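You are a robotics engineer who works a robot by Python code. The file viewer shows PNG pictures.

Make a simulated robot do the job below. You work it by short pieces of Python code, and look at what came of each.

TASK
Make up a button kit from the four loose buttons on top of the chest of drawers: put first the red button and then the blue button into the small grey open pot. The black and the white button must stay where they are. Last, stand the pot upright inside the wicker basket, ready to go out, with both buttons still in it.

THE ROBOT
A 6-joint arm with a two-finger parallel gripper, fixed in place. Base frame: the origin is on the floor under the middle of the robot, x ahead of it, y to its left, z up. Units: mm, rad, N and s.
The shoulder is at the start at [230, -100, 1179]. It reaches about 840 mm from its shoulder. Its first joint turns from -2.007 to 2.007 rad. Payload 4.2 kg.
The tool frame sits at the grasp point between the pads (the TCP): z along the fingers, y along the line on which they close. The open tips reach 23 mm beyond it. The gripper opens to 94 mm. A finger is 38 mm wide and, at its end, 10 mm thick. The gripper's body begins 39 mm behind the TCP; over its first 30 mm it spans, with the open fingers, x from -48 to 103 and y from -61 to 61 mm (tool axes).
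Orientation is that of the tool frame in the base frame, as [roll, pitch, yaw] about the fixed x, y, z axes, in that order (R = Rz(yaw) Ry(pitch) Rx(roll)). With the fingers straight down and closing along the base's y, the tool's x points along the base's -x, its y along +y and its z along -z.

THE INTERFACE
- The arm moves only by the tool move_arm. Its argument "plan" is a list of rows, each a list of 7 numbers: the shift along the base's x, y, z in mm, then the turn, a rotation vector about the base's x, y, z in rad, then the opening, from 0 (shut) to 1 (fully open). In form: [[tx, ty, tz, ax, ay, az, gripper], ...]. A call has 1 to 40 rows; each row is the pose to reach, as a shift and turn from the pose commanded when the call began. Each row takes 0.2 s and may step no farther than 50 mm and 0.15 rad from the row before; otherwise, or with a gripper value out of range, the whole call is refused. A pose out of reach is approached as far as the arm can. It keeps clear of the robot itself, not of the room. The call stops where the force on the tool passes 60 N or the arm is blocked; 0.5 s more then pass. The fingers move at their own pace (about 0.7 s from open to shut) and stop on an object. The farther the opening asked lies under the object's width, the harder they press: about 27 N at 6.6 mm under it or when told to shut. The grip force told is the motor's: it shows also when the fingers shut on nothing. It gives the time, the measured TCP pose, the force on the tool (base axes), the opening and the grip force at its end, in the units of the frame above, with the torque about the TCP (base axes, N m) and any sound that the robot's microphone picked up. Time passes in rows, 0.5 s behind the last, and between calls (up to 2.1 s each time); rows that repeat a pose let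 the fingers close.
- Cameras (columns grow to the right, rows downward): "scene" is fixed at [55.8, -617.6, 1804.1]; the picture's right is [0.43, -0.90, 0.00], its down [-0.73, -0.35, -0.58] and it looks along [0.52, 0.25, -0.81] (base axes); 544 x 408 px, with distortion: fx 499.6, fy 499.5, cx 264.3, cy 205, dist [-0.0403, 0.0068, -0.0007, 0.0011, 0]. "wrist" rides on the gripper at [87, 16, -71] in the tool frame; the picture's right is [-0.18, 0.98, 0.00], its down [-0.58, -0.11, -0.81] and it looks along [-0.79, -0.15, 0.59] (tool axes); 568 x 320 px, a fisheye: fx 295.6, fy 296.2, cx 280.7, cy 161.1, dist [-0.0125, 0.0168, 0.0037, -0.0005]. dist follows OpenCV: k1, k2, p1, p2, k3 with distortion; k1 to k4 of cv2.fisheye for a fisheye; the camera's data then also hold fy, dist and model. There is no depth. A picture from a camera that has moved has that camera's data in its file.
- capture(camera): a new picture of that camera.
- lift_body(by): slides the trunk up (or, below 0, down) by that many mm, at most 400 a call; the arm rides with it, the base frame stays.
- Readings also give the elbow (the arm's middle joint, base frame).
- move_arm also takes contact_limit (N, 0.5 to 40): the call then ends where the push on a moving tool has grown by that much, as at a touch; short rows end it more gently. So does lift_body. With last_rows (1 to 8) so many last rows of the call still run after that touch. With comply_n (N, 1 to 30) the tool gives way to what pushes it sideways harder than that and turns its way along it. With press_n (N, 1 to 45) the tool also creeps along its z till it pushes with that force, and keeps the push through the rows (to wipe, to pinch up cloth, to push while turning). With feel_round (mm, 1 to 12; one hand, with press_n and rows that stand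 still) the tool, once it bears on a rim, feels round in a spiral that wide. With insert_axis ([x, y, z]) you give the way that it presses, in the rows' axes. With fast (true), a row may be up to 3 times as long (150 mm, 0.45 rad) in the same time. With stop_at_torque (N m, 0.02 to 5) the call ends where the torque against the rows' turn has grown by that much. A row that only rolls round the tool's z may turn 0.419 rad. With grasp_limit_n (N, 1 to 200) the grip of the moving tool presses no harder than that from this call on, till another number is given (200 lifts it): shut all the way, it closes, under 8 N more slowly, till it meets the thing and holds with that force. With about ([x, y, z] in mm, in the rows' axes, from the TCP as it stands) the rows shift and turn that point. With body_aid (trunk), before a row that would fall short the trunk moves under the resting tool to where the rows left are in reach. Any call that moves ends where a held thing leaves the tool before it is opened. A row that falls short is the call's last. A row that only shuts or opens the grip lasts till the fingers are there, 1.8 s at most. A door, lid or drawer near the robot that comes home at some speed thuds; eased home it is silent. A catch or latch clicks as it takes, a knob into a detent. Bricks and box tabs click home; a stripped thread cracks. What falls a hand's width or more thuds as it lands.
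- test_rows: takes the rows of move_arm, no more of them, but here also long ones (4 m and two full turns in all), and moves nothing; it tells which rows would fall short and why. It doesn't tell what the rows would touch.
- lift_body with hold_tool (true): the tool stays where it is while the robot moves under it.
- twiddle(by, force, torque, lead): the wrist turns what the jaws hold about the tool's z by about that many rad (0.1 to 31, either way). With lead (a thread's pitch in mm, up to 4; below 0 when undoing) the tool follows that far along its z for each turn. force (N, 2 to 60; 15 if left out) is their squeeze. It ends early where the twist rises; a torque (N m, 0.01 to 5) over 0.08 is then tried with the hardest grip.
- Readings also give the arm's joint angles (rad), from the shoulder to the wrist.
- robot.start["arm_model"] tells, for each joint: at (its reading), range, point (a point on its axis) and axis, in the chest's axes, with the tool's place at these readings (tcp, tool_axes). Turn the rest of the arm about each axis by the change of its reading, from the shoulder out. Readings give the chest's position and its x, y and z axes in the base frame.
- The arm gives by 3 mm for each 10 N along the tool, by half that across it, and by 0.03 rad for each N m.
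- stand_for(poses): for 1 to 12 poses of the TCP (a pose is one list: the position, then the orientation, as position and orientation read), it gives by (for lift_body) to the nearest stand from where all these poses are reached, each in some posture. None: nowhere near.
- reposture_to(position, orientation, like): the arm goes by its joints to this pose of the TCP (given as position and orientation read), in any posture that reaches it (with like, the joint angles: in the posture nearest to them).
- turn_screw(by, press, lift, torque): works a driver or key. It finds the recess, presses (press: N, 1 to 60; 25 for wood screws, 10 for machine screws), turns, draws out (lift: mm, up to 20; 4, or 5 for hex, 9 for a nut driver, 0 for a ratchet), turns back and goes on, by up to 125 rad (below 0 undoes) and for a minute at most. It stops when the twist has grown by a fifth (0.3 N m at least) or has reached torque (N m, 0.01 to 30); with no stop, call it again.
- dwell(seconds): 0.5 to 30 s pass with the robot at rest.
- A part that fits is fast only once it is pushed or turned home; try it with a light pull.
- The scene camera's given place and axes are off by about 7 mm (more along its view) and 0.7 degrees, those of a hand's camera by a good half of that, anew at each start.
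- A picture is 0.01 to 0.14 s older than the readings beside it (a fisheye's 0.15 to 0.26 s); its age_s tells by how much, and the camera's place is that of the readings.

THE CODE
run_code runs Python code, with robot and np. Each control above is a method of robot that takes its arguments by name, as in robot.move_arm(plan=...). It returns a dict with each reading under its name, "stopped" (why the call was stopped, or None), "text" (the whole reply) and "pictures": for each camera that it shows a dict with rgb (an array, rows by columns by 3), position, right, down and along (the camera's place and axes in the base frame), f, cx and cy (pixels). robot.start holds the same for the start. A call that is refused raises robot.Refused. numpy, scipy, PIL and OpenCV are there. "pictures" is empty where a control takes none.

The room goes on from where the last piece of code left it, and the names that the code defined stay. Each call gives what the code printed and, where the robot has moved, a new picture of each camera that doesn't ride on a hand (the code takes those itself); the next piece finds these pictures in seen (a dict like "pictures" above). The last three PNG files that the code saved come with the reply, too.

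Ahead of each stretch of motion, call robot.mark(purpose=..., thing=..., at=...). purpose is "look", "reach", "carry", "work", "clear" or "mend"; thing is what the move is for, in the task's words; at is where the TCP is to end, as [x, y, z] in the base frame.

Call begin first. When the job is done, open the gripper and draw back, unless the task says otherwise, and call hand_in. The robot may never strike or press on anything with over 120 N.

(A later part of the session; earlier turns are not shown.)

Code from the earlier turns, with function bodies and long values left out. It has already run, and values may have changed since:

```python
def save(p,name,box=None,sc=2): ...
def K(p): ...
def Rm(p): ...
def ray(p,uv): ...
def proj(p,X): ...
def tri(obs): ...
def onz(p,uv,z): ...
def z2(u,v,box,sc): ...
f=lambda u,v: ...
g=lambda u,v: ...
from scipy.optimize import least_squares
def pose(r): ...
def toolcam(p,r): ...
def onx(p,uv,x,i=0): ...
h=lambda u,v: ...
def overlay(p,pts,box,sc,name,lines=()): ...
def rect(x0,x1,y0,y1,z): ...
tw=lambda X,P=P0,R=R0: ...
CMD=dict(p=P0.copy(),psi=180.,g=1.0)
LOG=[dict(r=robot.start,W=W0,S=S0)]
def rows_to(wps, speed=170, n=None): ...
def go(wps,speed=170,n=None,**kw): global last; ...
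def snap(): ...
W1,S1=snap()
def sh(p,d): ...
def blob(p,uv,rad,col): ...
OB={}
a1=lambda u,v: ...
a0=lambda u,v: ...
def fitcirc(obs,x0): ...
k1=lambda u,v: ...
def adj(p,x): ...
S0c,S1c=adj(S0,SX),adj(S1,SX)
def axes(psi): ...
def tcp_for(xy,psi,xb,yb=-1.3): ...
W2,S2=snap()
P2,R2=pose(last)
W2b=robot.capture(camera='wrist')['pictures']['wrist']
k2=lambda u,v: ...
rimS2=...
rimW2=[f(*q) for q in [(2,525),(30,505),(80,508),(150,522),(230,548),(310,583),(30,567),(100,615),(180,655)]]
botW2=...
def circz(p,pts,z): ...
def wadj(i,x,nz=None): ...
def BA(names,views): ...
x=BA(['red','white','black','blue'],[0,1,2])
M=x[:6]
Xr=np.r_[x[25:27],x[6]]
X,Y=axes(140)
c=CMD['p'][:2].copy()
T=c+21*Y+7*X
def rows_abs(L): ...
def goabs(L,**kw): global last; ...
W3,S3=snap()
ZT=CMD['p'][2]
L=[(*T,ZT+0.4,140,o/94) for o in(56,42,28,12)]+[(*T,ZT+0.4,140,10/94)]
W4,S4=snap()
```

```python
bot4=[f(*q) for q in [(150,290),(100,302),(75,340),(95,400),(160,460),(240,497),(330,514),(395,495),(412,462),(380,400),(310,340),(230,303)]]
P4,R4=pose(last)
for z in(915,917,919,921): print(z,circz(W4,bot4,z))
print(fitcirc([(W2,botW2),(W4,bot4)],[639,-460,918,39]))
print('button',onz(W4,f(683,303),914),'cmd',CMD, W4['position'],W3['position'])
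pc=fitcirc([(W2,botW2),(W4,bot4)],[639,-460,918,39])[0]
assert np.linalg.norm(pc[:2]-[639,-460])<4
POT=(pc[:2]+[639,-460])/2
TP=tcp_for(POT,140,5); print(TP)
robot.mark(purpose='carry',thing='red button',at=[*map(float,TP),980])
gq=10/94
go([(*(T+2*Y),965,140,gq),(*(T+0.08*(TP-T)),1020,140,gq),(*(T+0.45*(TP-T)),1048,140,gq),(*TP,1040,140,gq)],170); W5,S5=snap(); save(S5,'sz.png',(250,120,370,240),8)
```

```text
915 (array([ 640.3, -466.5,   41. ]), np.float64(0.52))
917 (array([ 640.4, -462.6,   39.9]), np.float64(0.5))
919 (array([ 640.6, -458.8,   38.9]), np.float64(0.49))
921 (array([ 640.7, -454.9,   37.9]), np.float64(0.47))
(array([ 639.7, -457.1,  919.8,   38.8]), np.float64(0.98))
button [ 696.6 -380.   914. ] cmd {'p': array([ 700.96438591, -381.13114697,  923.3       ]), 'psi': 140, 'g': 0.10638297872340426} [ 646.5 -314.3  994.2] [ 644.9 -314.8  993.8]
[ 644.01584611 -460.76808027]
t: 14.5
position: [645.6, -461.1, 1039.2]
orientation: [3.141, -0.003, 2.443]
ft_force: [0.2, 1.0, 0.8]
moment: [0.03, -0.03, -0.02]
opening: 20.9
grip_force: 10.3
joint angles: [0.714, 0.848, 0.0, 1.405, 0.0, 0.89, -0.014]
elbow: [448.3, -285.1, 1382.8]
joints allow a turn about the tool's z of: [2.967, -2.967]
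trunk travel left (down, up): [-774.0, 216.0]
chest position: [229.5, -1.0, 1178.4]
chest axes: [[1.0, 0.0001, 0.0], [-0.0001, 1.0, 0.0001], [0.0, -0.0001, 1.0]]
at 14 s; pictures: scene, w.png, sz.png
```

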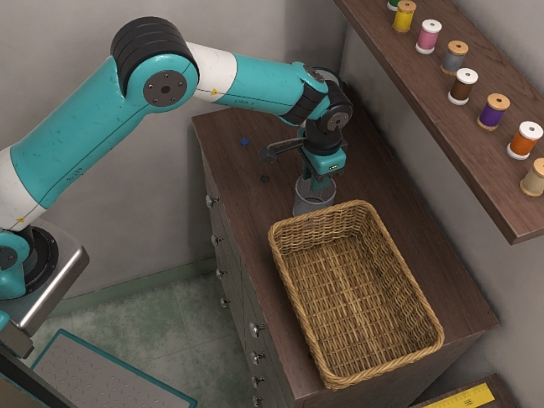

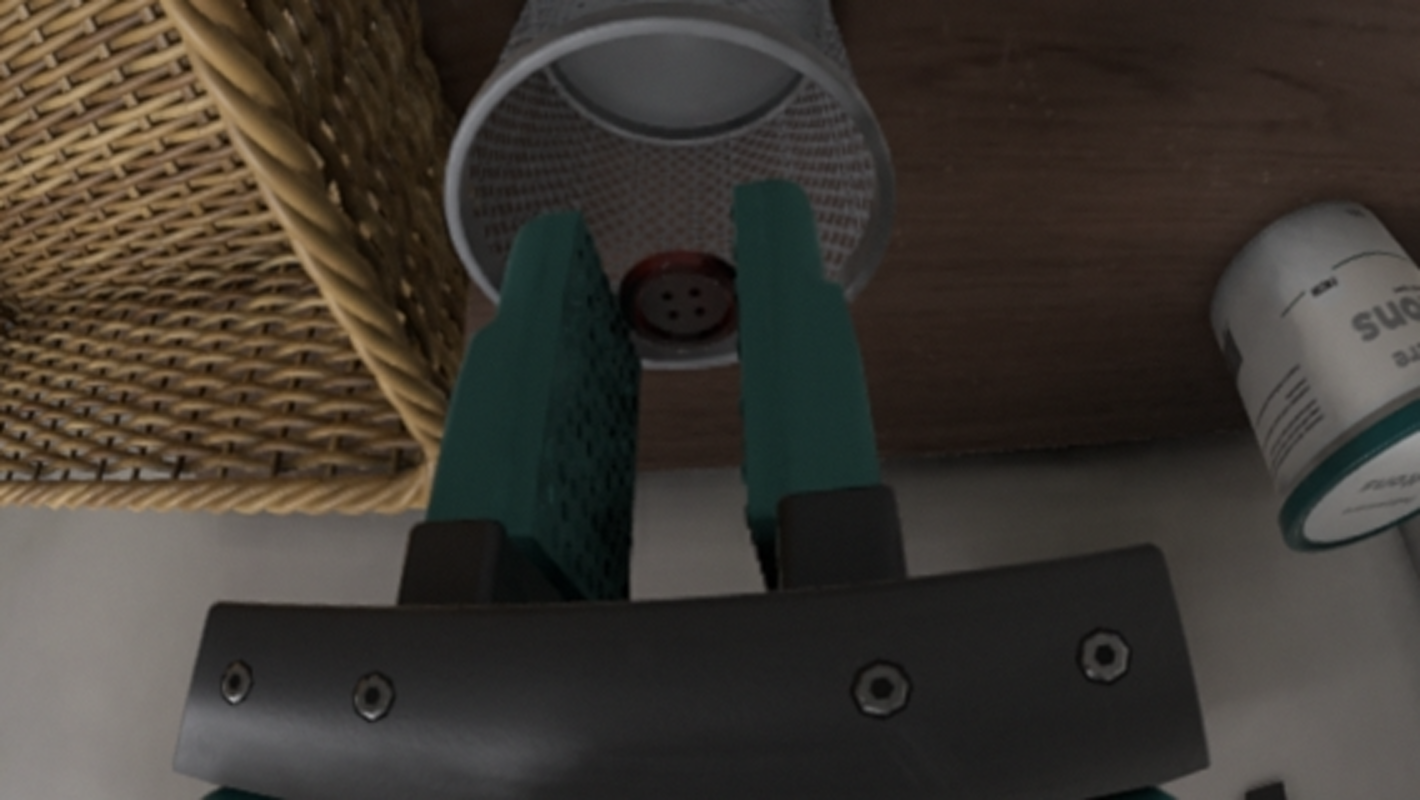

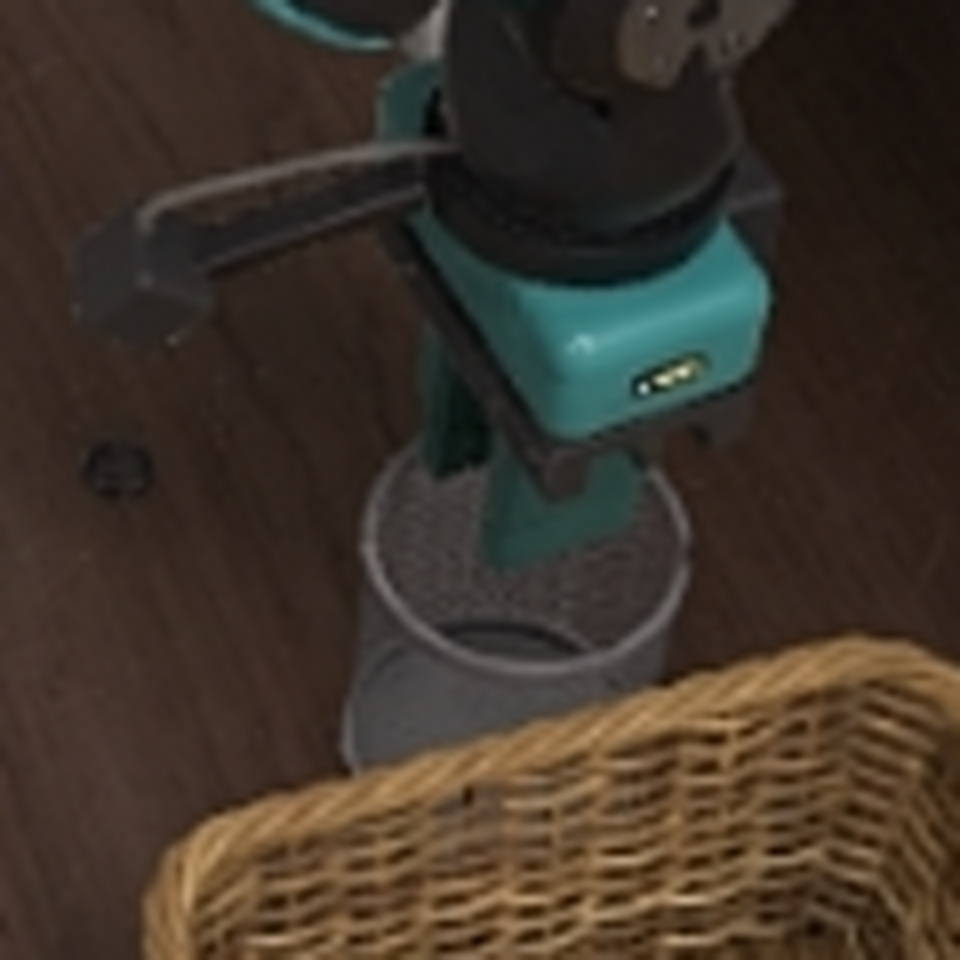

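```python
P5,R5=pose(last)
rim5=[f(*q) for q in [(670,26),(580,38),(510,75),(465,135),(452,195),(463,255),(490,293),(690,363),(860,277),(885,195),(872,130),(830,78),(760,38)]]
print(fitcirc([(W2,rimW2),(W5,rim5)],[640,-460,1005,39]))
for z in(1003,1005.5,1008):
    c=circz(W5,rim5,z);print(z,c,(R5.T@(np.r_[c[0][:2],z]-W5['position'])+[86.5,16.1,-72.5]).round(1))
for z in(1005,1010,1015,1020):
    a=[onz(W5,f(*q),z) for q in[(260,120),(380,330)]];b=[onz(W1,f(*q),z) for q in[(160,255),(275,410)]]
    print(z,[round((q[0]+q[1])/2**.5,1) for q in a+b])
print([toolcam(l['W'],l['r'])['position'].round(1) for l in LOG])
```

```text
(array([ 639.3, -463.8, 1004.6,   40.5]), np.float64(0.58))
1003 (array([ 640.2, -464.9,   41.2]), np.float64(0.41)) [ 0.1 -6.6 34.4]
1005.5 (array([ 639. , -463.3,   40.2]), np.float64(0.39)) [ 2.  -6.1 31.9]
1008 (array([ 637.8, -461.6,   39.2]), np.float64(0.37)) [ 4.  -5.6 29.4]
1005 [np.float64(55.2), np.float64(55.9), np.float64(50.6), np.float64(46.7)]
1010 [np.float64(59.2), np.float64(59.9), np.float64(56.9), np.float64(53.0)]
1015 [np.float64(63.1), np.float64(63.9), np.float64(63.1), np.float64(59.3)]
1020 [np.float64(67.1), np.float64(67.7), np.float64(69.2), np.float64(65.6)]
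[array([ 85.7,  16.7, -72.7]), array([ 87.2,  15.6, -72.9]), array([ 88.1,  15.7, -71.3]), array([ 86.9,  15.7, -70.7]), array([ 86.7,  15.5, -70.6]), array([ 88. ,  16.3, -70.7])]
at 14 s; pictures: none, as the robot has not moved
```

```python
TP=TP-2.5*X-3.7*Y; print(TP)
robot.mark(purpose='carry',thing='red button',at=[*map(float,TP),978])
go([(*TP,1018,140,gq),(*TP,978,140,gq)],110)
robot.mark(purpose='clear',thing='red button',at=[*map(float,TP),978])
goabs([(*TP,978,140,27/94)]); W6,S6=snap(); save(S6,'sz.png',(250,120,370,240),8)
```

```text
[ 643.55264306 -465.20941374]
t: 15.8
position: [646.2, -466.1, 978.2]
orientation: [-3.142, -0.002, 2.44]
ft_force: [0.2, -0.5, -0.5]
moment: [0.0, 0.0, -0.03]
opening: 20.9
grip_force: 10.4
joint angles: [0.723, 0.963, 0.0, 1.393, 0.0, 0.785, -0.023]
elbow: [458.6, -303.0, 1348.4]
joints allow a turn about the tool's z of: [2.967, -2.967]
trunk travel left (down, up): [-774.0, 216.0]
chest position: [229.5, -1.0, 1178.4]
chest axes: [[1.0, 0.0, 0.0], [0.0, 1.0, 0.0001], [0.0, -0.0001, 1.0]]
t: 16.4
position: [646.3, -466.2, 978.1]
orientation: [-3.142, -0.002, 2.44]
ft_force: [0.5, -0.2, 0.0]
mean force: [0.09, -0.11, -0.12]
moment: [0.05, -0.03, -0.02]
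opening: 27.0
grip_force: 0.1
joint angles: [0.723, 0.965, 0.0, 1.393, 0.0, 0.787, -0.023]
elbow: [458.6, -303.0, 1348.4]
joints allow a turn about the tool's z of: [2.967, -2.967]
trunk travel left (down, up): [-774.0, 216.0]
chest position: [229.6, -1.1, 1178.3]
chest axes: [[1.0, 0.0, -0.0001], [0.0, 1.0, 0.0001], [0.0001, -0.0001, 1.0]]
at 17 s; pictures: scene, w.png, sz.png
```

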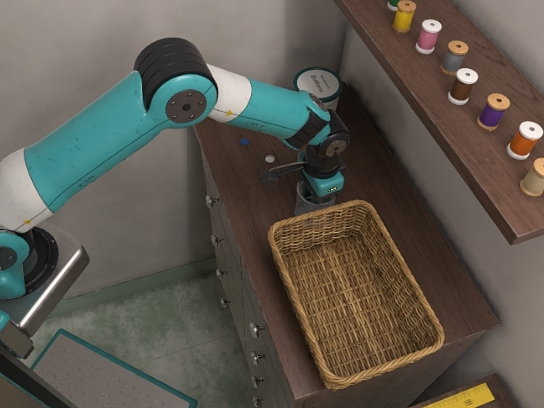

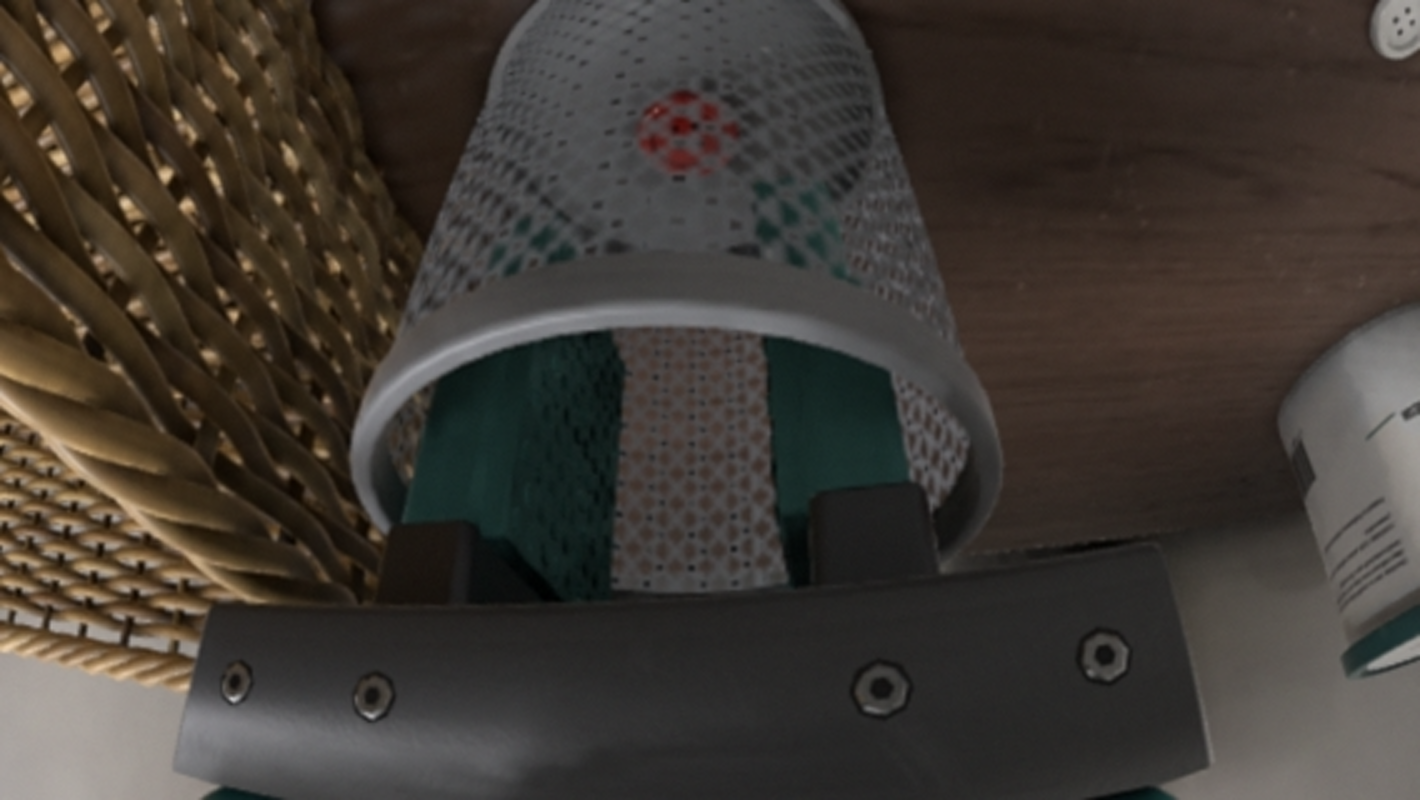

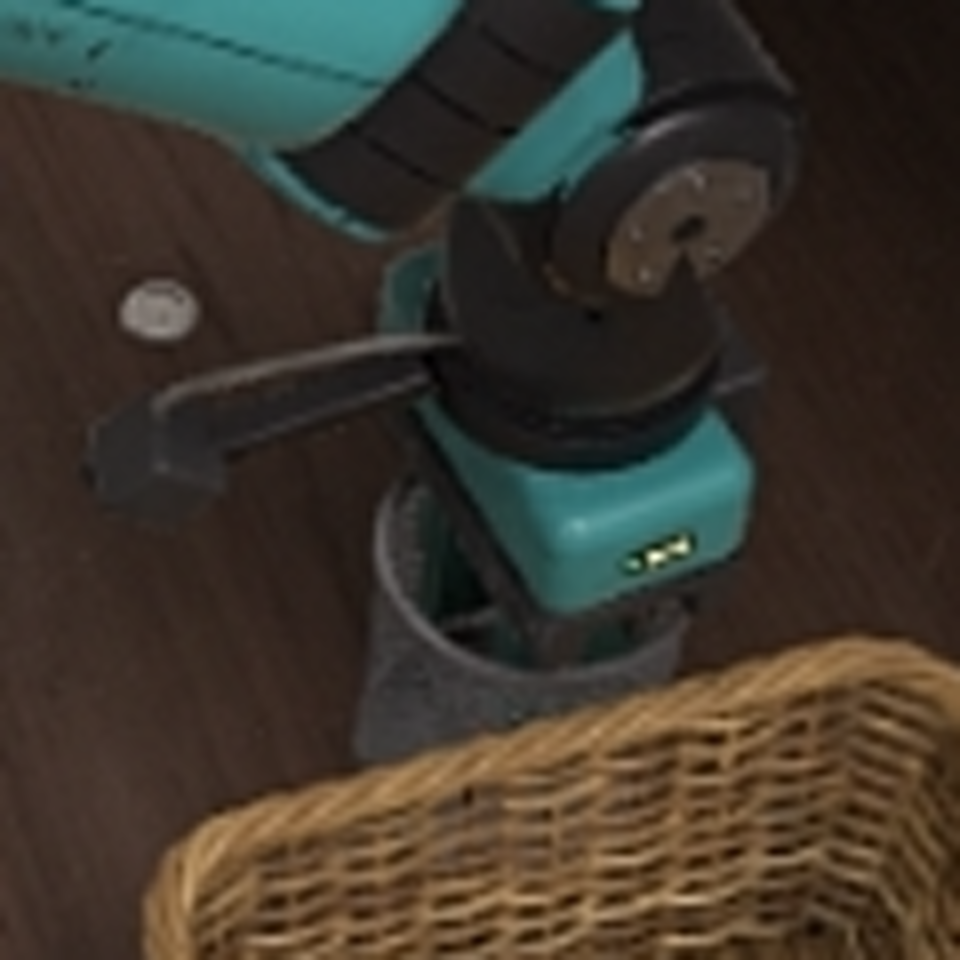

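```python
P6,R6=pose(last)
rim6=[f(*q) for q in [(660,314),(560,321),(470,347),(400,393),(364,460),(378,515),(760,320),(850,342),(930,385),(985,450),(975,520)]]
for z in(1003,1005,1007):
    c=circz(W6,rim6,z);print(z,c,(R6.T@(np.r_[c[0][:2],z]-W6['position'])+[86.5,16.1,-72.5]).round(1))
print(W6['position'],W5['position'])
BLUE=np.array([757.5,-239.]); TB=tcp_for(BLUE,140,5,-2)-[1.5,-0.7]
robot.mark(purpose='reach',thing='blue button',at=[*map(float,TB),923.3])
go([(*TP,1005,140,27/94),(*TP,1028,140,27/94),(*(TP+0.2*(TB-TP)),1048,140,30/94),(*(TP+0.8*(TB-TP)),1010,140,40/94),(*TB,955,140,40/94)],200); W7,S7=snap(); save(S7,'sz.png',(220,110,360,250),7)
```

```text
1003 (array([ 643.7, -471.1,   43.2]), np.float64(0.18)) [ -3.4  -4.5 -26.6]
1005 (array([ 641.3, -467.9,   41.4]), np.float64(0.17)) [  0.5  -3.6 -28.6]
1007 (array([ 639. , -464.7,   39.5]), np.float64(0.16)) [  4.3  -2.7 -30.6]
[ 588.4 -397.4 1049.1] [ 588.8 -392.2 1110.2]
t: 19.8
position: [760.6, -239.1, 952.4]
orientation: [-3.138, 0.002, 2.441]
ft_force: [-0.3, 0.2, -0.1]
moment: [-0.03, -0.02, -0.04]
opening: 39.8
grip_force: 0.0
joint angles: [0.255, 1.0, 0.0, 1.408, 0.005, 0.731, 0.442]
elbow: [531.1, -178.1, 1335.1]
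joints allow a turn about the tool's z of: [2.443, -3.316]
trunk travel left (down, up): [-774.0, 216.0]
chest position: [229.6, -1.0, 1178.4]
chest axes: [[1.0, 0.0, -0.0001], [0.0, 1.0, 0.0001], [0.0001, -0.0001, 1.0]]
at 20 s; pictures: scene, w.png, sz.png
```

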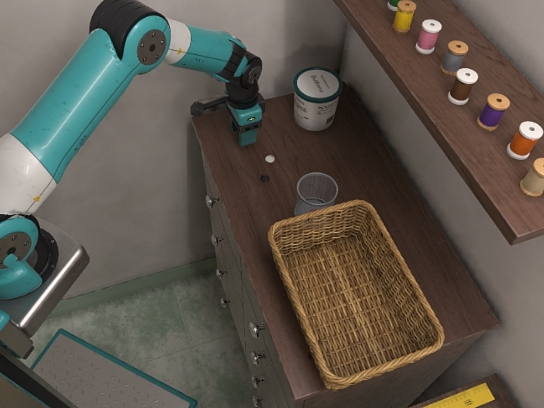

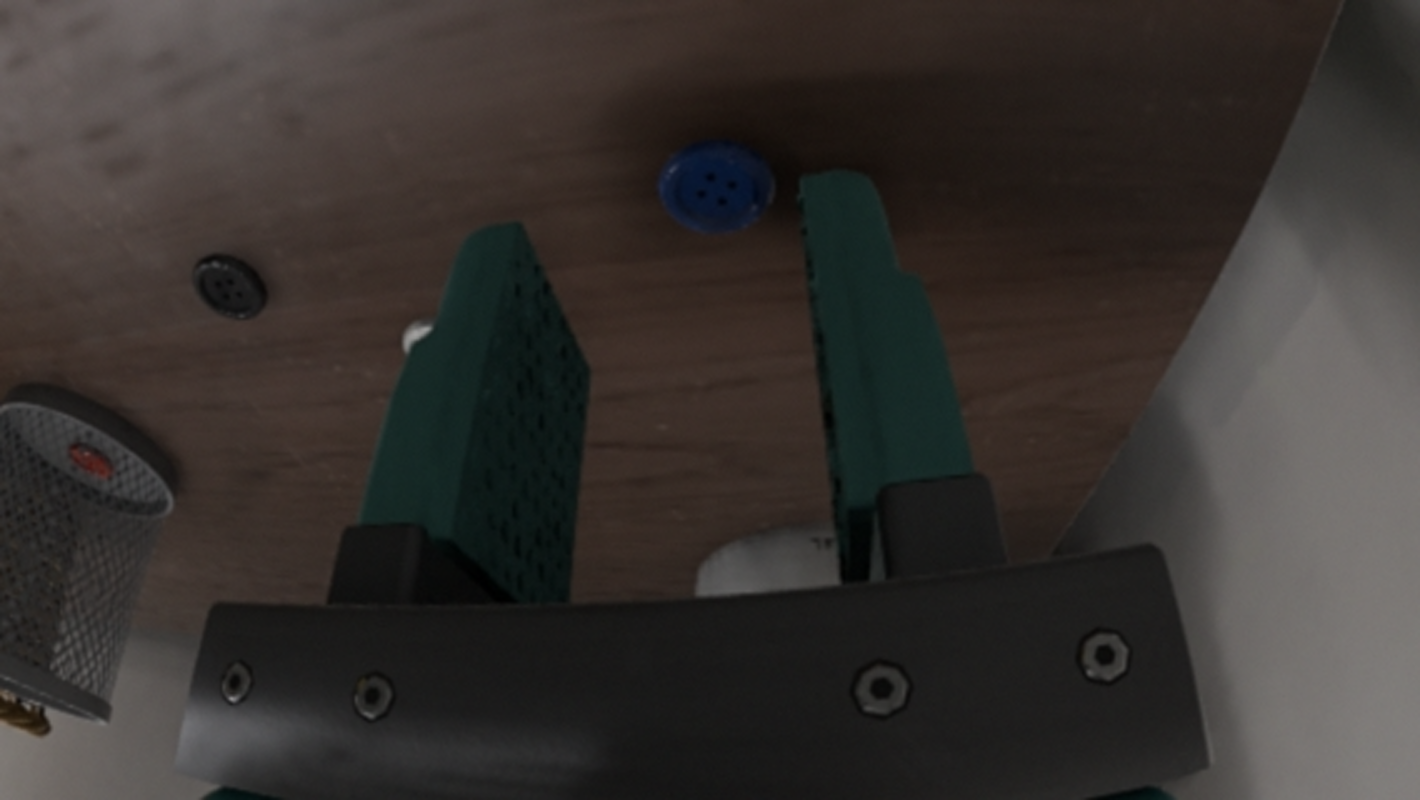

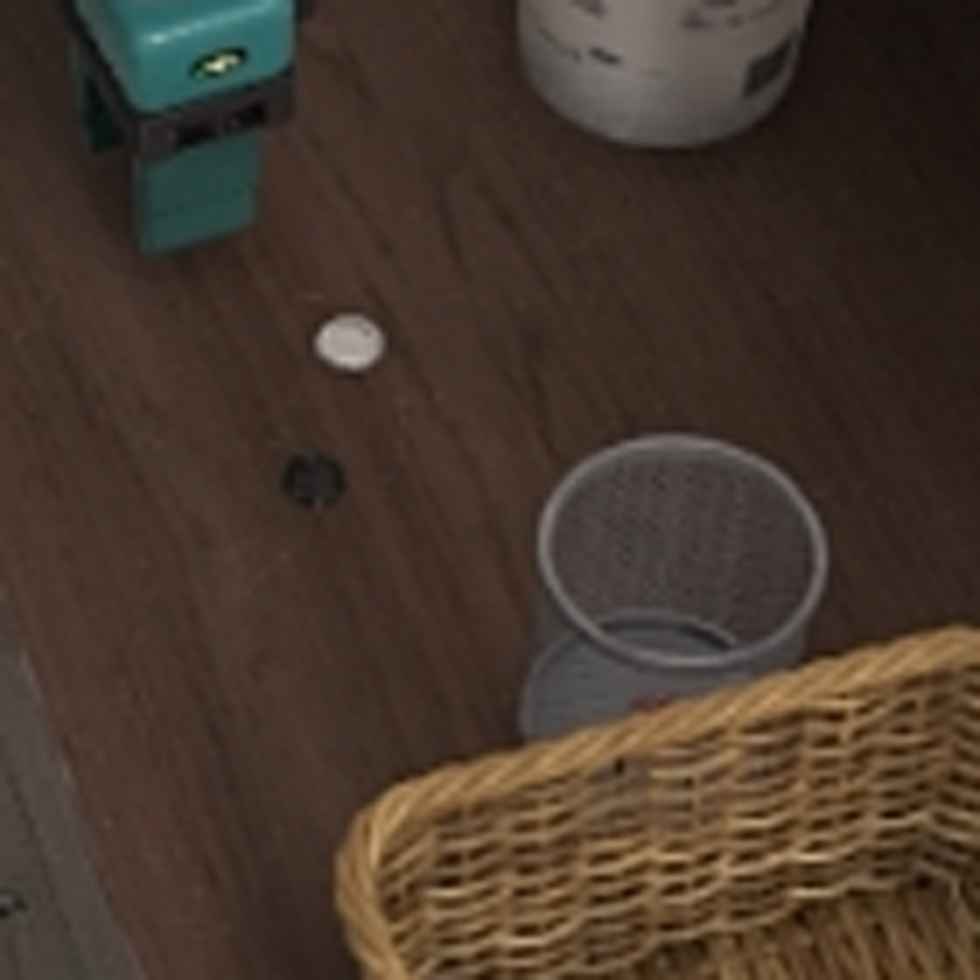

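```python
P7,R7=pose(last)
k7=lambda u,v:z2(u,v,(220,110),7)
rimS7=[k7(*q) for q in [(544,545),(565,610),(620,650),(690,662),(755,648),(805,603),(821,550),(797,485),(740,448),(675,438),(610,453),(562,495)]]
print('pot scene',circz(S0c,rimS2,1005.5),circz(S0c,rimS7,1005.5))
b=onz(W7,f(717,188),913.5); bt=R7.T@(b-W7['position'])+[86.5,16.1,-72.5]; print(b,bt,W7['position'])
assert abs(bt[0]-5)<8 and abs(bt[1]+2)<8
c=TB.copy(); TB=TB+(bt[0]-5)*X+(bt[1]+2)*Y
robot.mark(purpose='reach',thing='blue button',at=[*map(float,TB),923.3])
L=[(*(c+a*(TB-c)),z,140,40/94) for a,z in[(.4,950.5),(.8,946),(1,941.5)]]+[(*TB,z,140,40/94) for z in[937,933,930,928,926,924,922,920,918,916]]
goabs(L,contact_limit=3); W8,S8=snap(); save(W8,'w8.png',sc=2)
assert last['stopped'] and abs(last['position'][2]-923)<2.5
CMD['p'][:2]=TB; ZB=CMD['p'][2]; up=0.3 if last['ft_force'][2]>0.8 else 0
goabs([(*TB,ZB+up,140,gq)],grasp_limit_n=12); W9,S9=snap()
```

```text
pot scene (array([ 641.7, -458.5,   40.1]), np.float64(0.88)) (array([ 641.3, -462.4,   39.6]), np.float64(0.97))
[ 759.8 -234.2  913.5] [ 3.76360997  3.13023236 38.41300597] [ 705.  -170.5 1024.2]
t: 22.7
position: [766.8, -237.1, 924.5]
orientation: [-3.138, 0.002, 2.442]
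ft_force: [-1.1, -0.7, 0.4]
moment: [0.03, -0.01, -0.01]
opening: 39.7
grip_force: 0.0
joint angles: [0.248, 1.075, 0.0, 1.361, 0.003, 0.703, 0.449]
elbow: [544.9, -182.6, 1315.0]
joints allow a turn about the tool's z of: [2.443, -3.316]
trunk travel left (down, up): [-774.0, 216.0]
chest position: [229.6, -1.0, 1178.3]
chest axes: [[1.0, 0.0, 0.0], [0.0, 1.0, 0.0001], [0.0, -0.0001, 1.0]]
stopped in row 12: the force on the tool changed by as much as was asked; the commanded pose now lies on the row's line, as far along as the tool got
t: 24.4
position: [767.1, -235.0, 923.1]
orientation: [-3.139, 0.0, 2.442]
ft_force: [-0.9, 0.4, 1.2]
mean force: [0.07, -0.14, 0.49]
moment: [0.04, 0.02, 0.03]
opening: 20.8
grip_force: 9.7
joint angles: [0.248, 1.075, 0.0, 1.363, 0.002, 0.703, 0.45]
elbow: [544.9, -182.6, 1315.0]
joints allow a turn about the tool's z of: [2.443, -3.316]
trunk travel left (down, up): [-774.0, 216.0]
chest position: [229.6, -1.0, 1178.3]
chest axes: [[1.0, 0.0, -0.0001], [0.0, 1.0, 0.0001], [0.0001, -0.0001, 1.0]]
at 24 s; pictures: scene, w8.png, w.png
```

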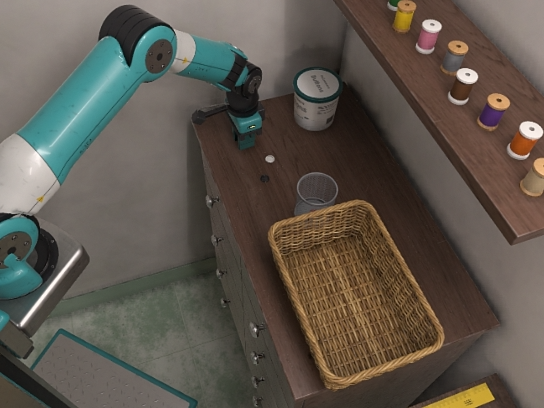

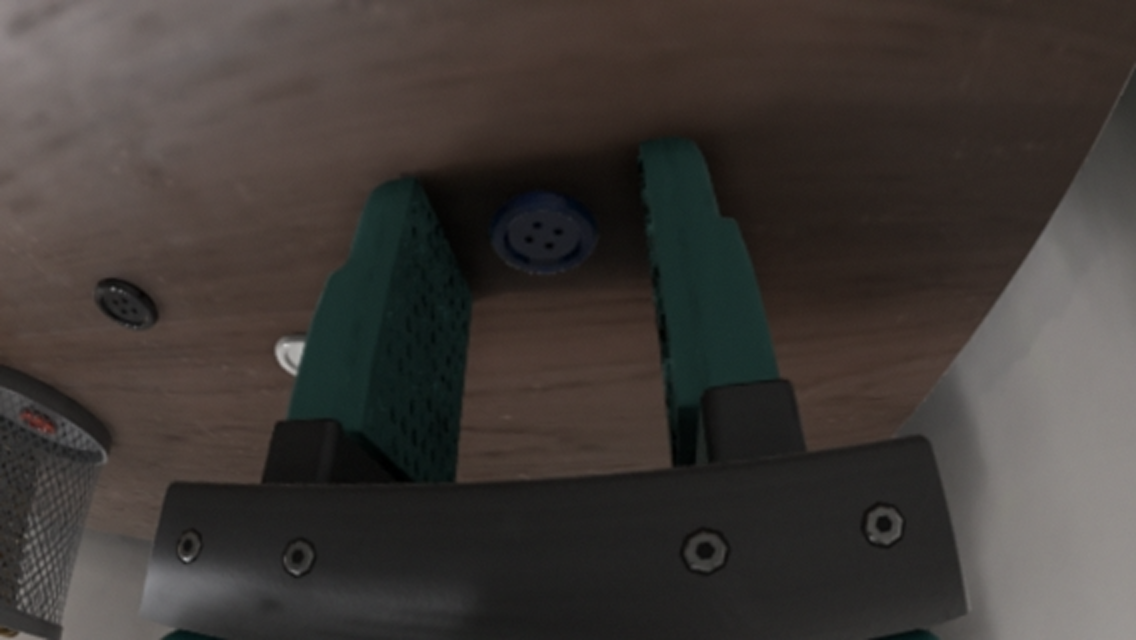

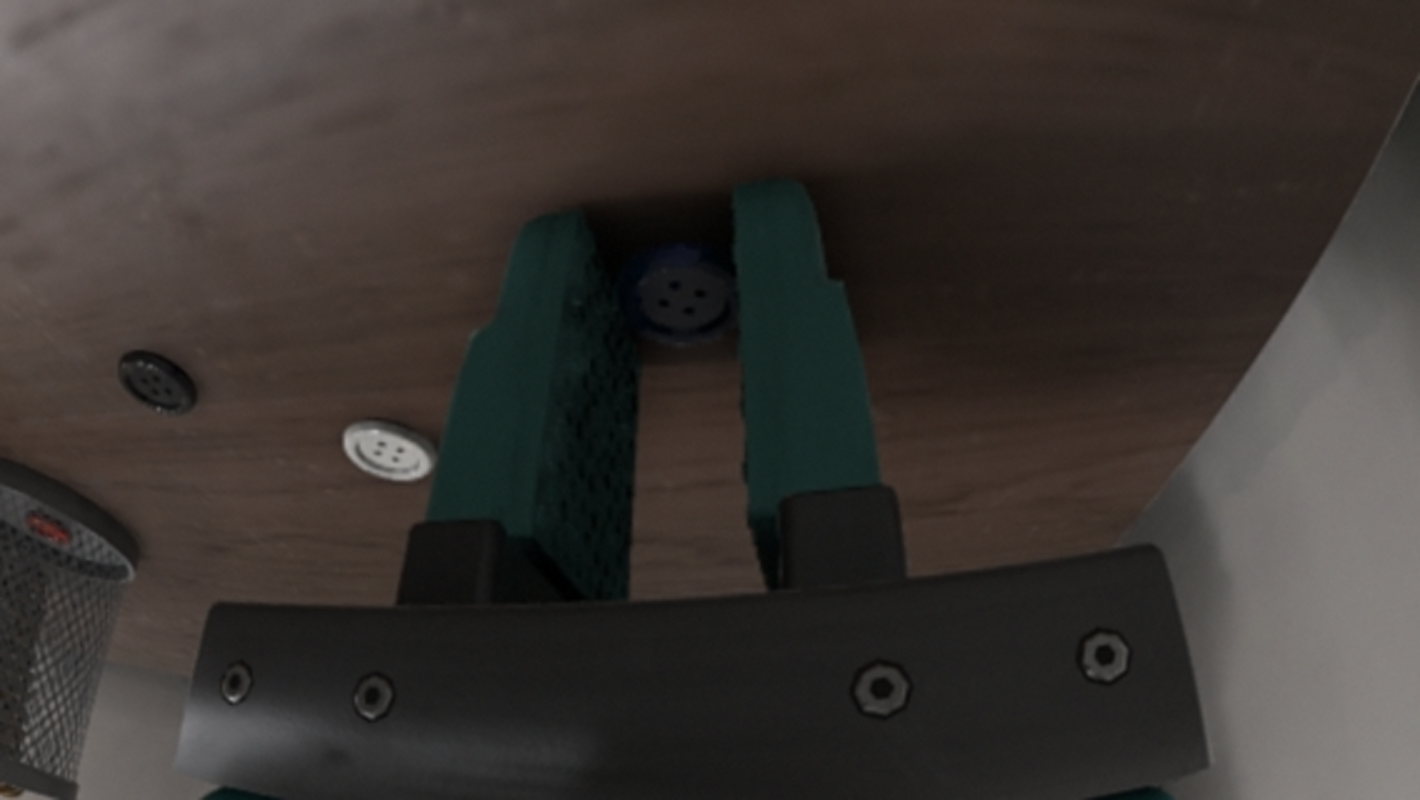

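```python
TP2=TP+[-0.5,-1.2]
robot.mark(purpose='carry',thing='blue button',at=[*map(float,TP2),982])
go([(*(TB+0.02*(TP2-TB)),960,140,gq),(*(TB+0.3*(TP2-TB)),1022,140,gq),(*(TB+0.72*(TP2-TB)),1050,140,gq),(*TP2,1040,140,gq)],190); W10,S10=snap(); save(S10,'sz.png',(250,120,370,240),8)
```

```text
t: 27.5
position: [644.7, -467.3, 1037.2]
orientation: [-3.139, 0.0, 2.442]
ft_force: [0.4, -0.5, 0.5]
moment: [-0.01, 0.0, -0.02]
opening: 20.7
grip_force: 9.9
joint angles: [0.724, 0.859, 0.0, 1.388, 0.003, 0.895, -0.026]
elbow: [446.8, -289.7, 1379.6]
joints allow a turn about the tool's z of: [2.967, -2.967]
trunk travel left (down, up): [-774.0, 216.0]
chest position: [229.6, -1.1, 1178.3]
chest axes: [[1.0, 0.0, -0.0001], [0.0, 1.0, 0.0001], [0.0001, -0.0001, 1.0]]
at 27 s; pictures: scene, w.png, sz.png
```

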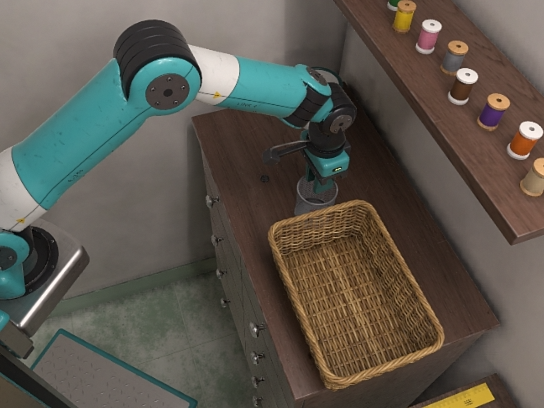

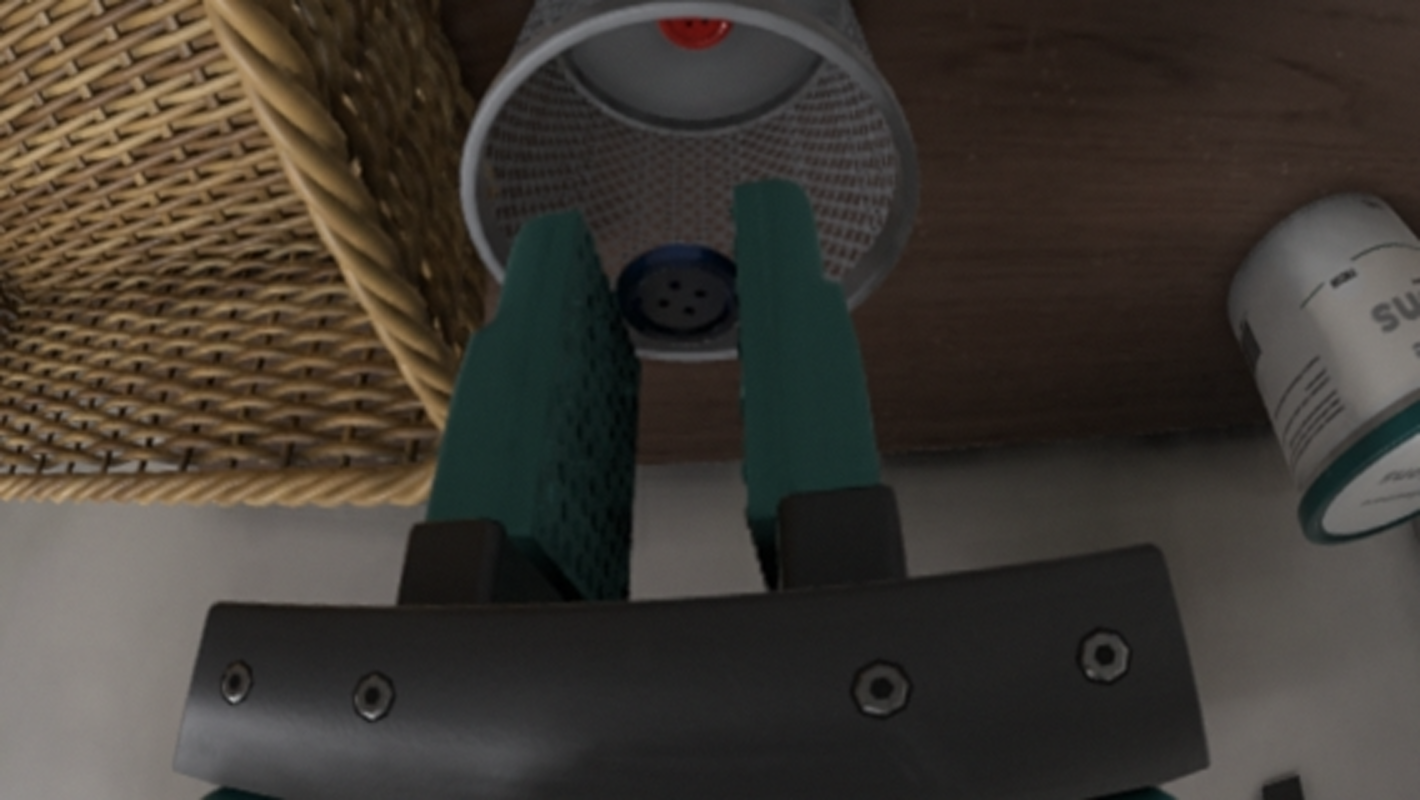

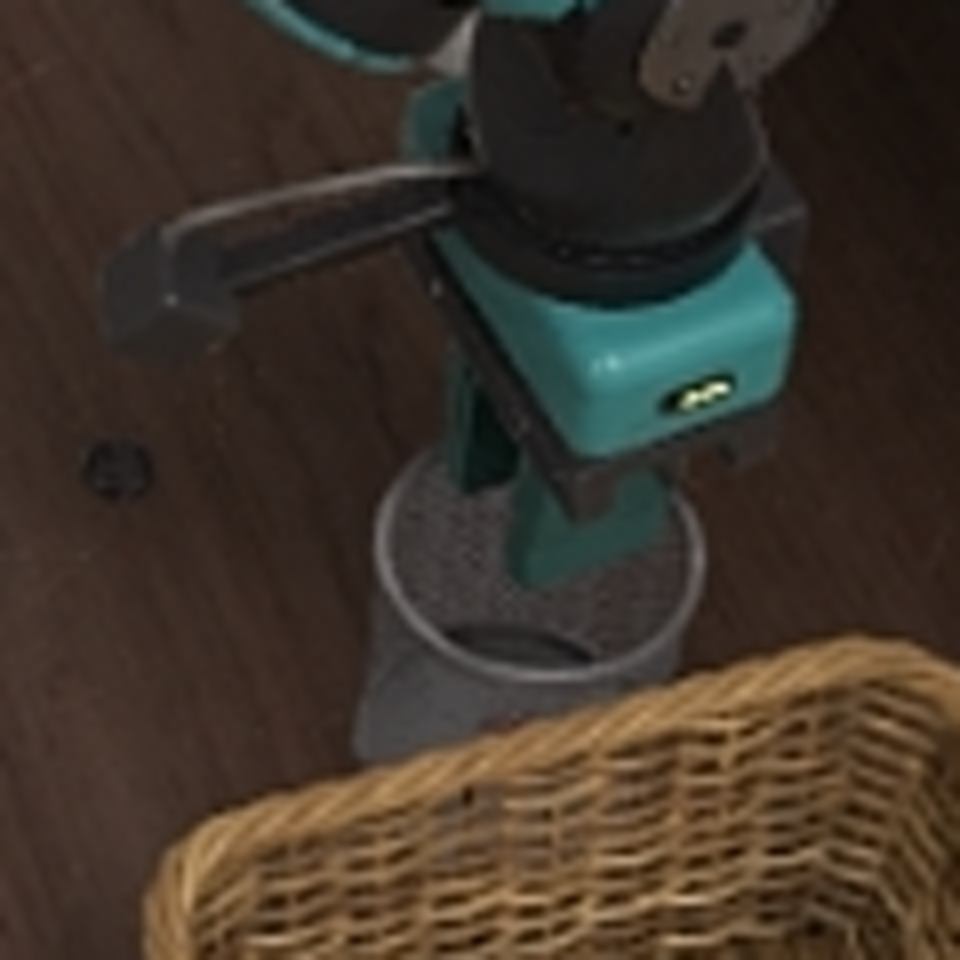

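```python
P10,R10=pose(last)
rim10=[f(*q) for q in [(690,9),(600,22),(530,60),(485,118),(468,185),(480,245),(500,275),(690,357),(865,288),(910,185),(897,120),(855,63),(780,22)]]
for z in(1004,1006):
    c=circz(W10,rim10,z);pt=(R10.T@(np.r_[c[0][:2],z]-W10['position'])+[86.5,16.1,-72.5]).round(1);print(z,c,pt)
assert np.linalg.norm(pt[:2]-[3,-2])<4
go([(*TP2,983,140,gq)],110)
robot.mark(purpose='clear',thing='blue button',at=[*map(float,TP2),983])
goabs([(*TP2,983,140,25.5/94)]); W11,S11=snap(); save(S11,'sz.png',(250,120,370,240),8)
```

```text
1004 (array([ 639.7, -465. ,   40.1]), np.float64(0.32)) [ 4.3 -1.9 31.1]
1006 (array([ 638.7, -463.7,   39.3]), np.float64(0.31)) [ 5.9 -1.6 29.1]
t: 28.6
position: [642.0, -468.3, 980.7]
orientation: [-3.139, 0.0, 2.442]
ft_force: [0.1, 0.8, -0.8]
moment: [0.0, 0.01, -0.02]
opening: 20.7
grip_force: 9.9
joint angles: [0.728, 0.956, 0.0, 1.396, 0.003, 0.789, -0.03]
elbow: [457.6, -302.2, 1351.1]
joints allow a turn about the tool's z of: [2.967, -2.967]
trunk travel left (down, up): [-774.0, 216.0]
chest position: [229.6, -1.1, 1178.4]
chest axes: [[1.0, 0.0, -0.0001], [0.0, 1.0, 0.0001], [0.0001, -0.0001, 1.0]]
t: 29.9
position: [641.6, -467.9, 981.2]
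orientation: [-3.139, 0.0, 2.442]
ft_force: [0.6, -0.2, 0.0]
mean force: [-0.55, -0.09, -0.17]
moment: [0.01, -0.02, -0.02]
opening: 26.3
grip_force: 0.0
joint angles: [0.728, 0.955, 0.0, 1.398, 0.003, 0.787, -0.03]
elbow: [457.6, -302.2, 1351.1]
joints allow a turn about the tool's z of: [2.967, -2.967]
trunk travel left (down, up): [-774.0, 216.0]
chest position: [229.6, -1.1, 1178.3]
chest axes: [[1.0, 0.0, -0.0001], [0.0, 1.0, 0.0001], [0.0001, -0.0001, 1.0]]
at 30 s; pictures: scene, w.png, sz.png
```

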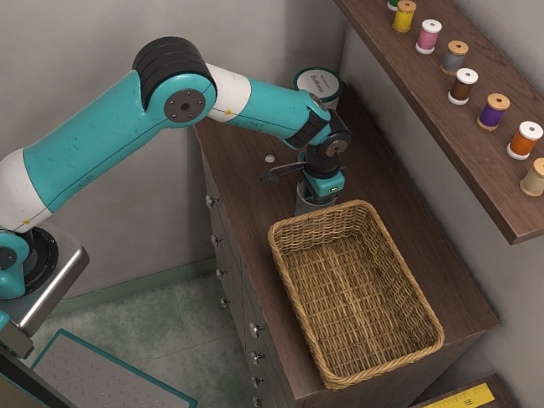

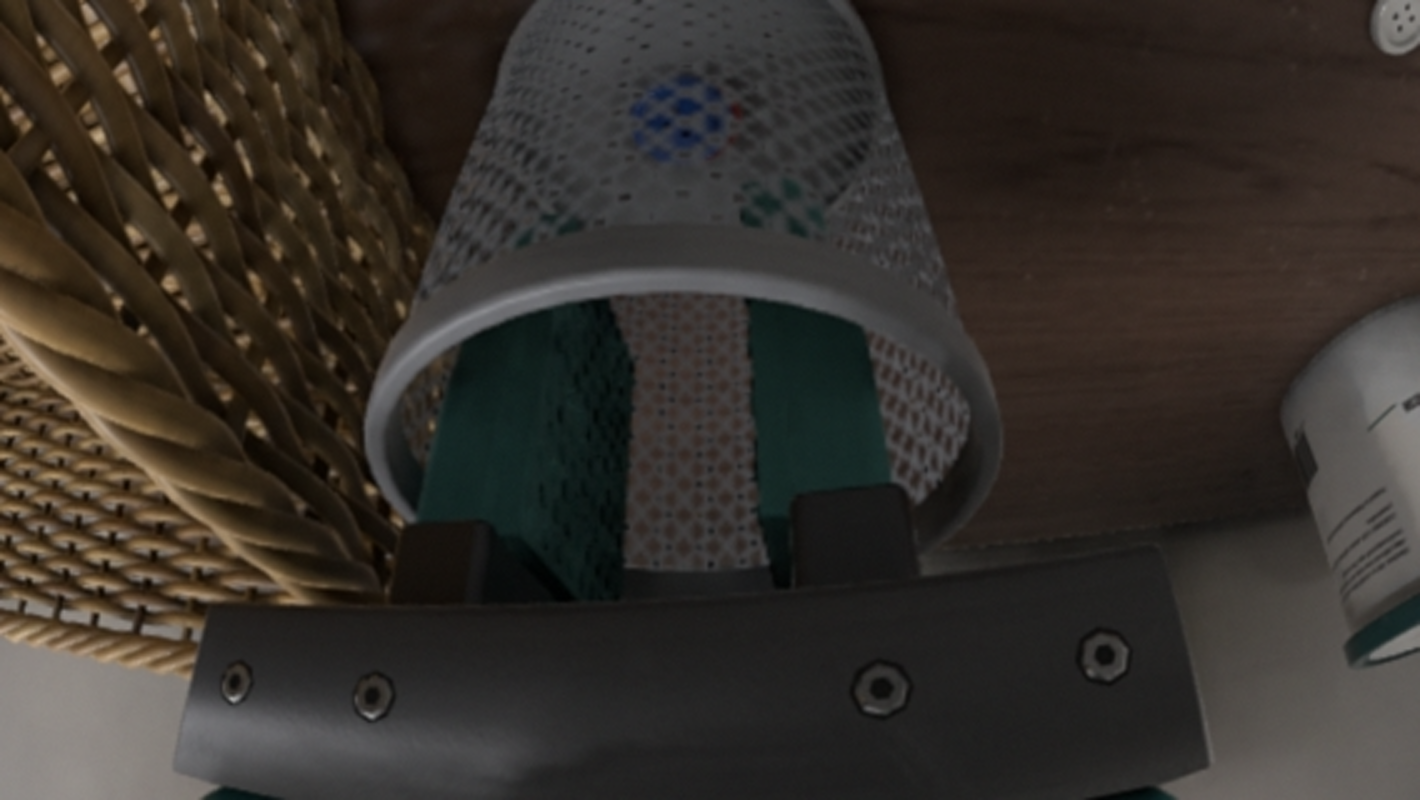

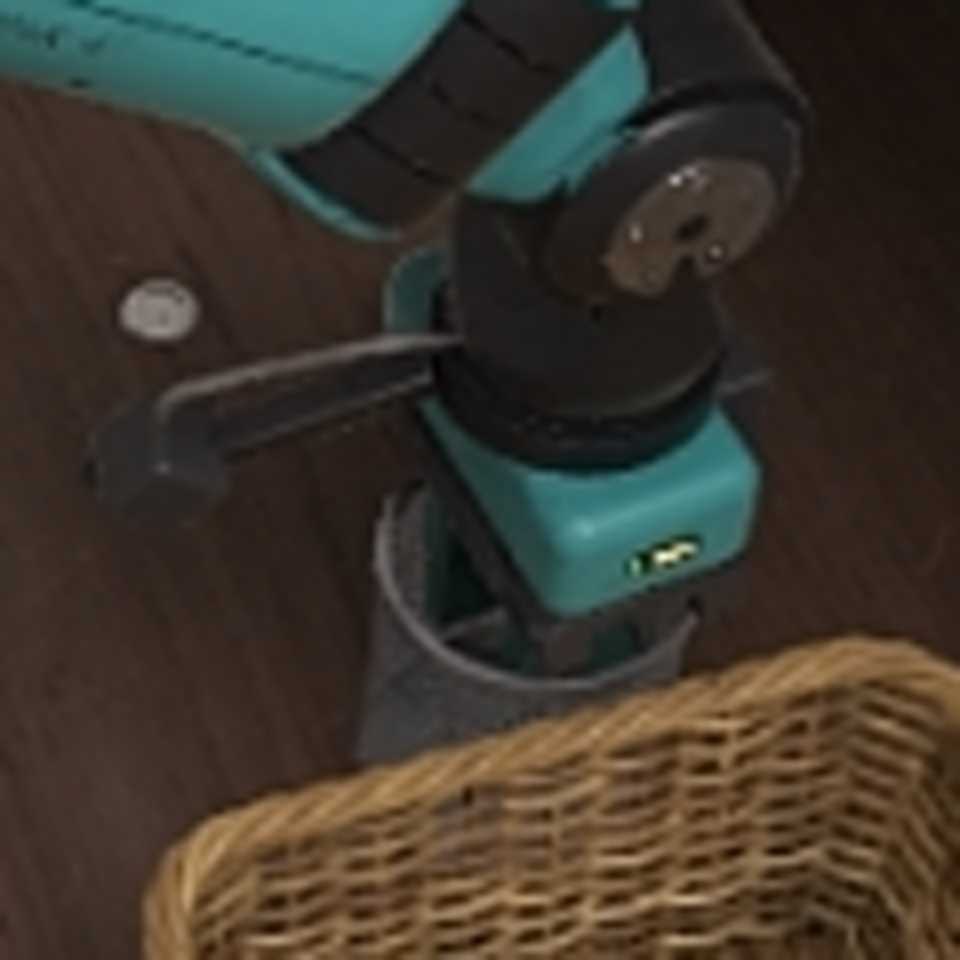

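```python
uv_=lambda q:np.round([(q[0]-q[1])/2**.5,(q[0]+q[1])/2**.5,q[2]],1)
print('shelf under',[uv_(onz(S0c,f(*q),1294)) for q in[(1282,612),(835,5)]],'top',[uv_(onz(S0c,f(*q),1315)) for q in[(1290,588),(855,0)]])
print('chest back',[uv_(onz(S0c,f(*q),911)) for q in[(862,205),(1250,812)]])
print('basket rim',[uv_(onz(S0c,f(*q),1017)) for q in[(800,531),(1012,672),(970,915),(742,760)]])
PS=215
wps=[(*TP2,1005,140,25.5/94),(*TP2,1026,140,25.5/94),(*TP2,1040,160,45/94),(*TP2,1040,195,85/94),(*TP2,1034,PS,1.0)]
print(robot.test_rows(plan=rows_to(wps,230)[0])['text'])
robot.mark(purpose='reach',thing='small grey open pot',at=[*map(float,TP2),988])
go(wps,230); W12,S12=snap(); save(S12,'sz.png',(250,120,370,240),8)
```

```text
shelf under [array([ 858.1, -213.8, 1294. ]), array([ 853.2,  300.7, 1294. ])] top [array([ 853.4, -211.5, 1315. ]), array([ 852.7,  273.2, 1315. ])]
chest back [array([1019.9,  484.9,  911. ]), array([1020.1, -220. ,  911. ])]
basket rim [array([ 758.4,   64.6, 1017. ]), array([ 853.8,  -94.7, 1017. ]), array([ 746.5, -238.9, 1017. ]), array([ 648.8,  -94. , 1017. ])]
every row is in reach
Traceback (most recent call last):
  File "code21", line 10, in <module>
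    go(wps,230); W12,S12=snap(); save(S12,'sz.png',(250,120,370,240),8)
    ~~^^^^^^^^^
  File "code6", line 15, in go
    rows,e=rows_to(wps,speed,n); last=robot.move_arm(plan=rows,**kw)
                                      ~~~~~~~~~~~~~~^^^^^^^^^^^^^^^^
Refused: row 5 steps farther than a row can; nothing moved
at 30 s; pictures: scene
```

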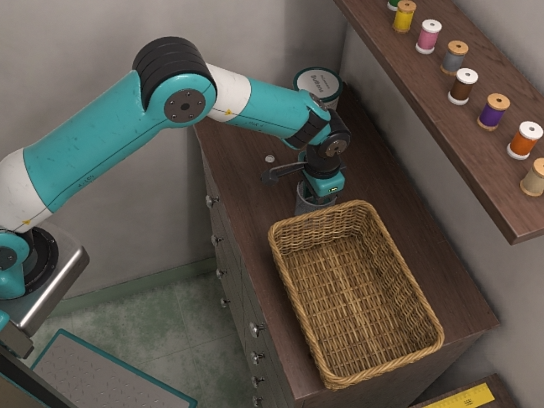

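```python
for sp in (170,160,150,140,130):
    rr=np.array([[0]*7]+rows_to(wps,sp)[0])
    if np.abs(np.diff(rr[:,5])).max()<0.148: break
print(sp,rr[:,[2,5,6]].round(2).tolist())
robot.mark(purpose='reach',thing='small grey open pot',at=[*map(float,TP2),988])
go(wps,sp); W12,S12=snap(); save(S12,'sz.png',(250,120,370,240),8)
```

```text
170 [[0.0, 0.0, 0.0], [3.79, 0.0, 0.27], [14.56, 0.0, 0.27], [32.95, 0.0, 0.27], [46.07, 0.01, 0.28], [52.11, 0.09, 0.32], [56.01, 0.24, 0.41], [57.0, 0.38, 0.5], [57.0, 0.51, 0.59], [57.0, 0.64, 0.7], [57.0, 0.76, 0.79], [57.0, 0.89, 0.87], [56.87, 1.0, 0.92], [55.63, 1.1, 0.95], [53.89, 1.19, 0.98], [52.35, 1.25, 0.99], [51.35, 1.29, 1.0], [51.0, 1.31, 1.0]]
t: 33.5
position: [645.3, -466.3, 1032.8]
orientation: [3.139, 0.003, -2.533]
ft_force: [0.0, -0.5, -0.1]
moment: [-0.01, -0.04, 0.02]
opening: 92.8
grip_force: 0.1
joint angles: [0.726, 0.866, 0.0, 1.389, -0.007, 0.887, -1.328]
elbow: [447.6, -292.2, 1378.3]
joints allow a turn about the tool's z of: [4.189, -1.571]
trunk travel left (down, up): [-774.0, 216.0]
chest position: [229.5, -1.1, 1178.4]
chest axes: [[1.0, 0.0, 0.0], [0.0, 1.0, 0.0001], [0.0, -0.0001, 1.0]]
at 34 s; pictures: scene, w.png, sz.png
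```

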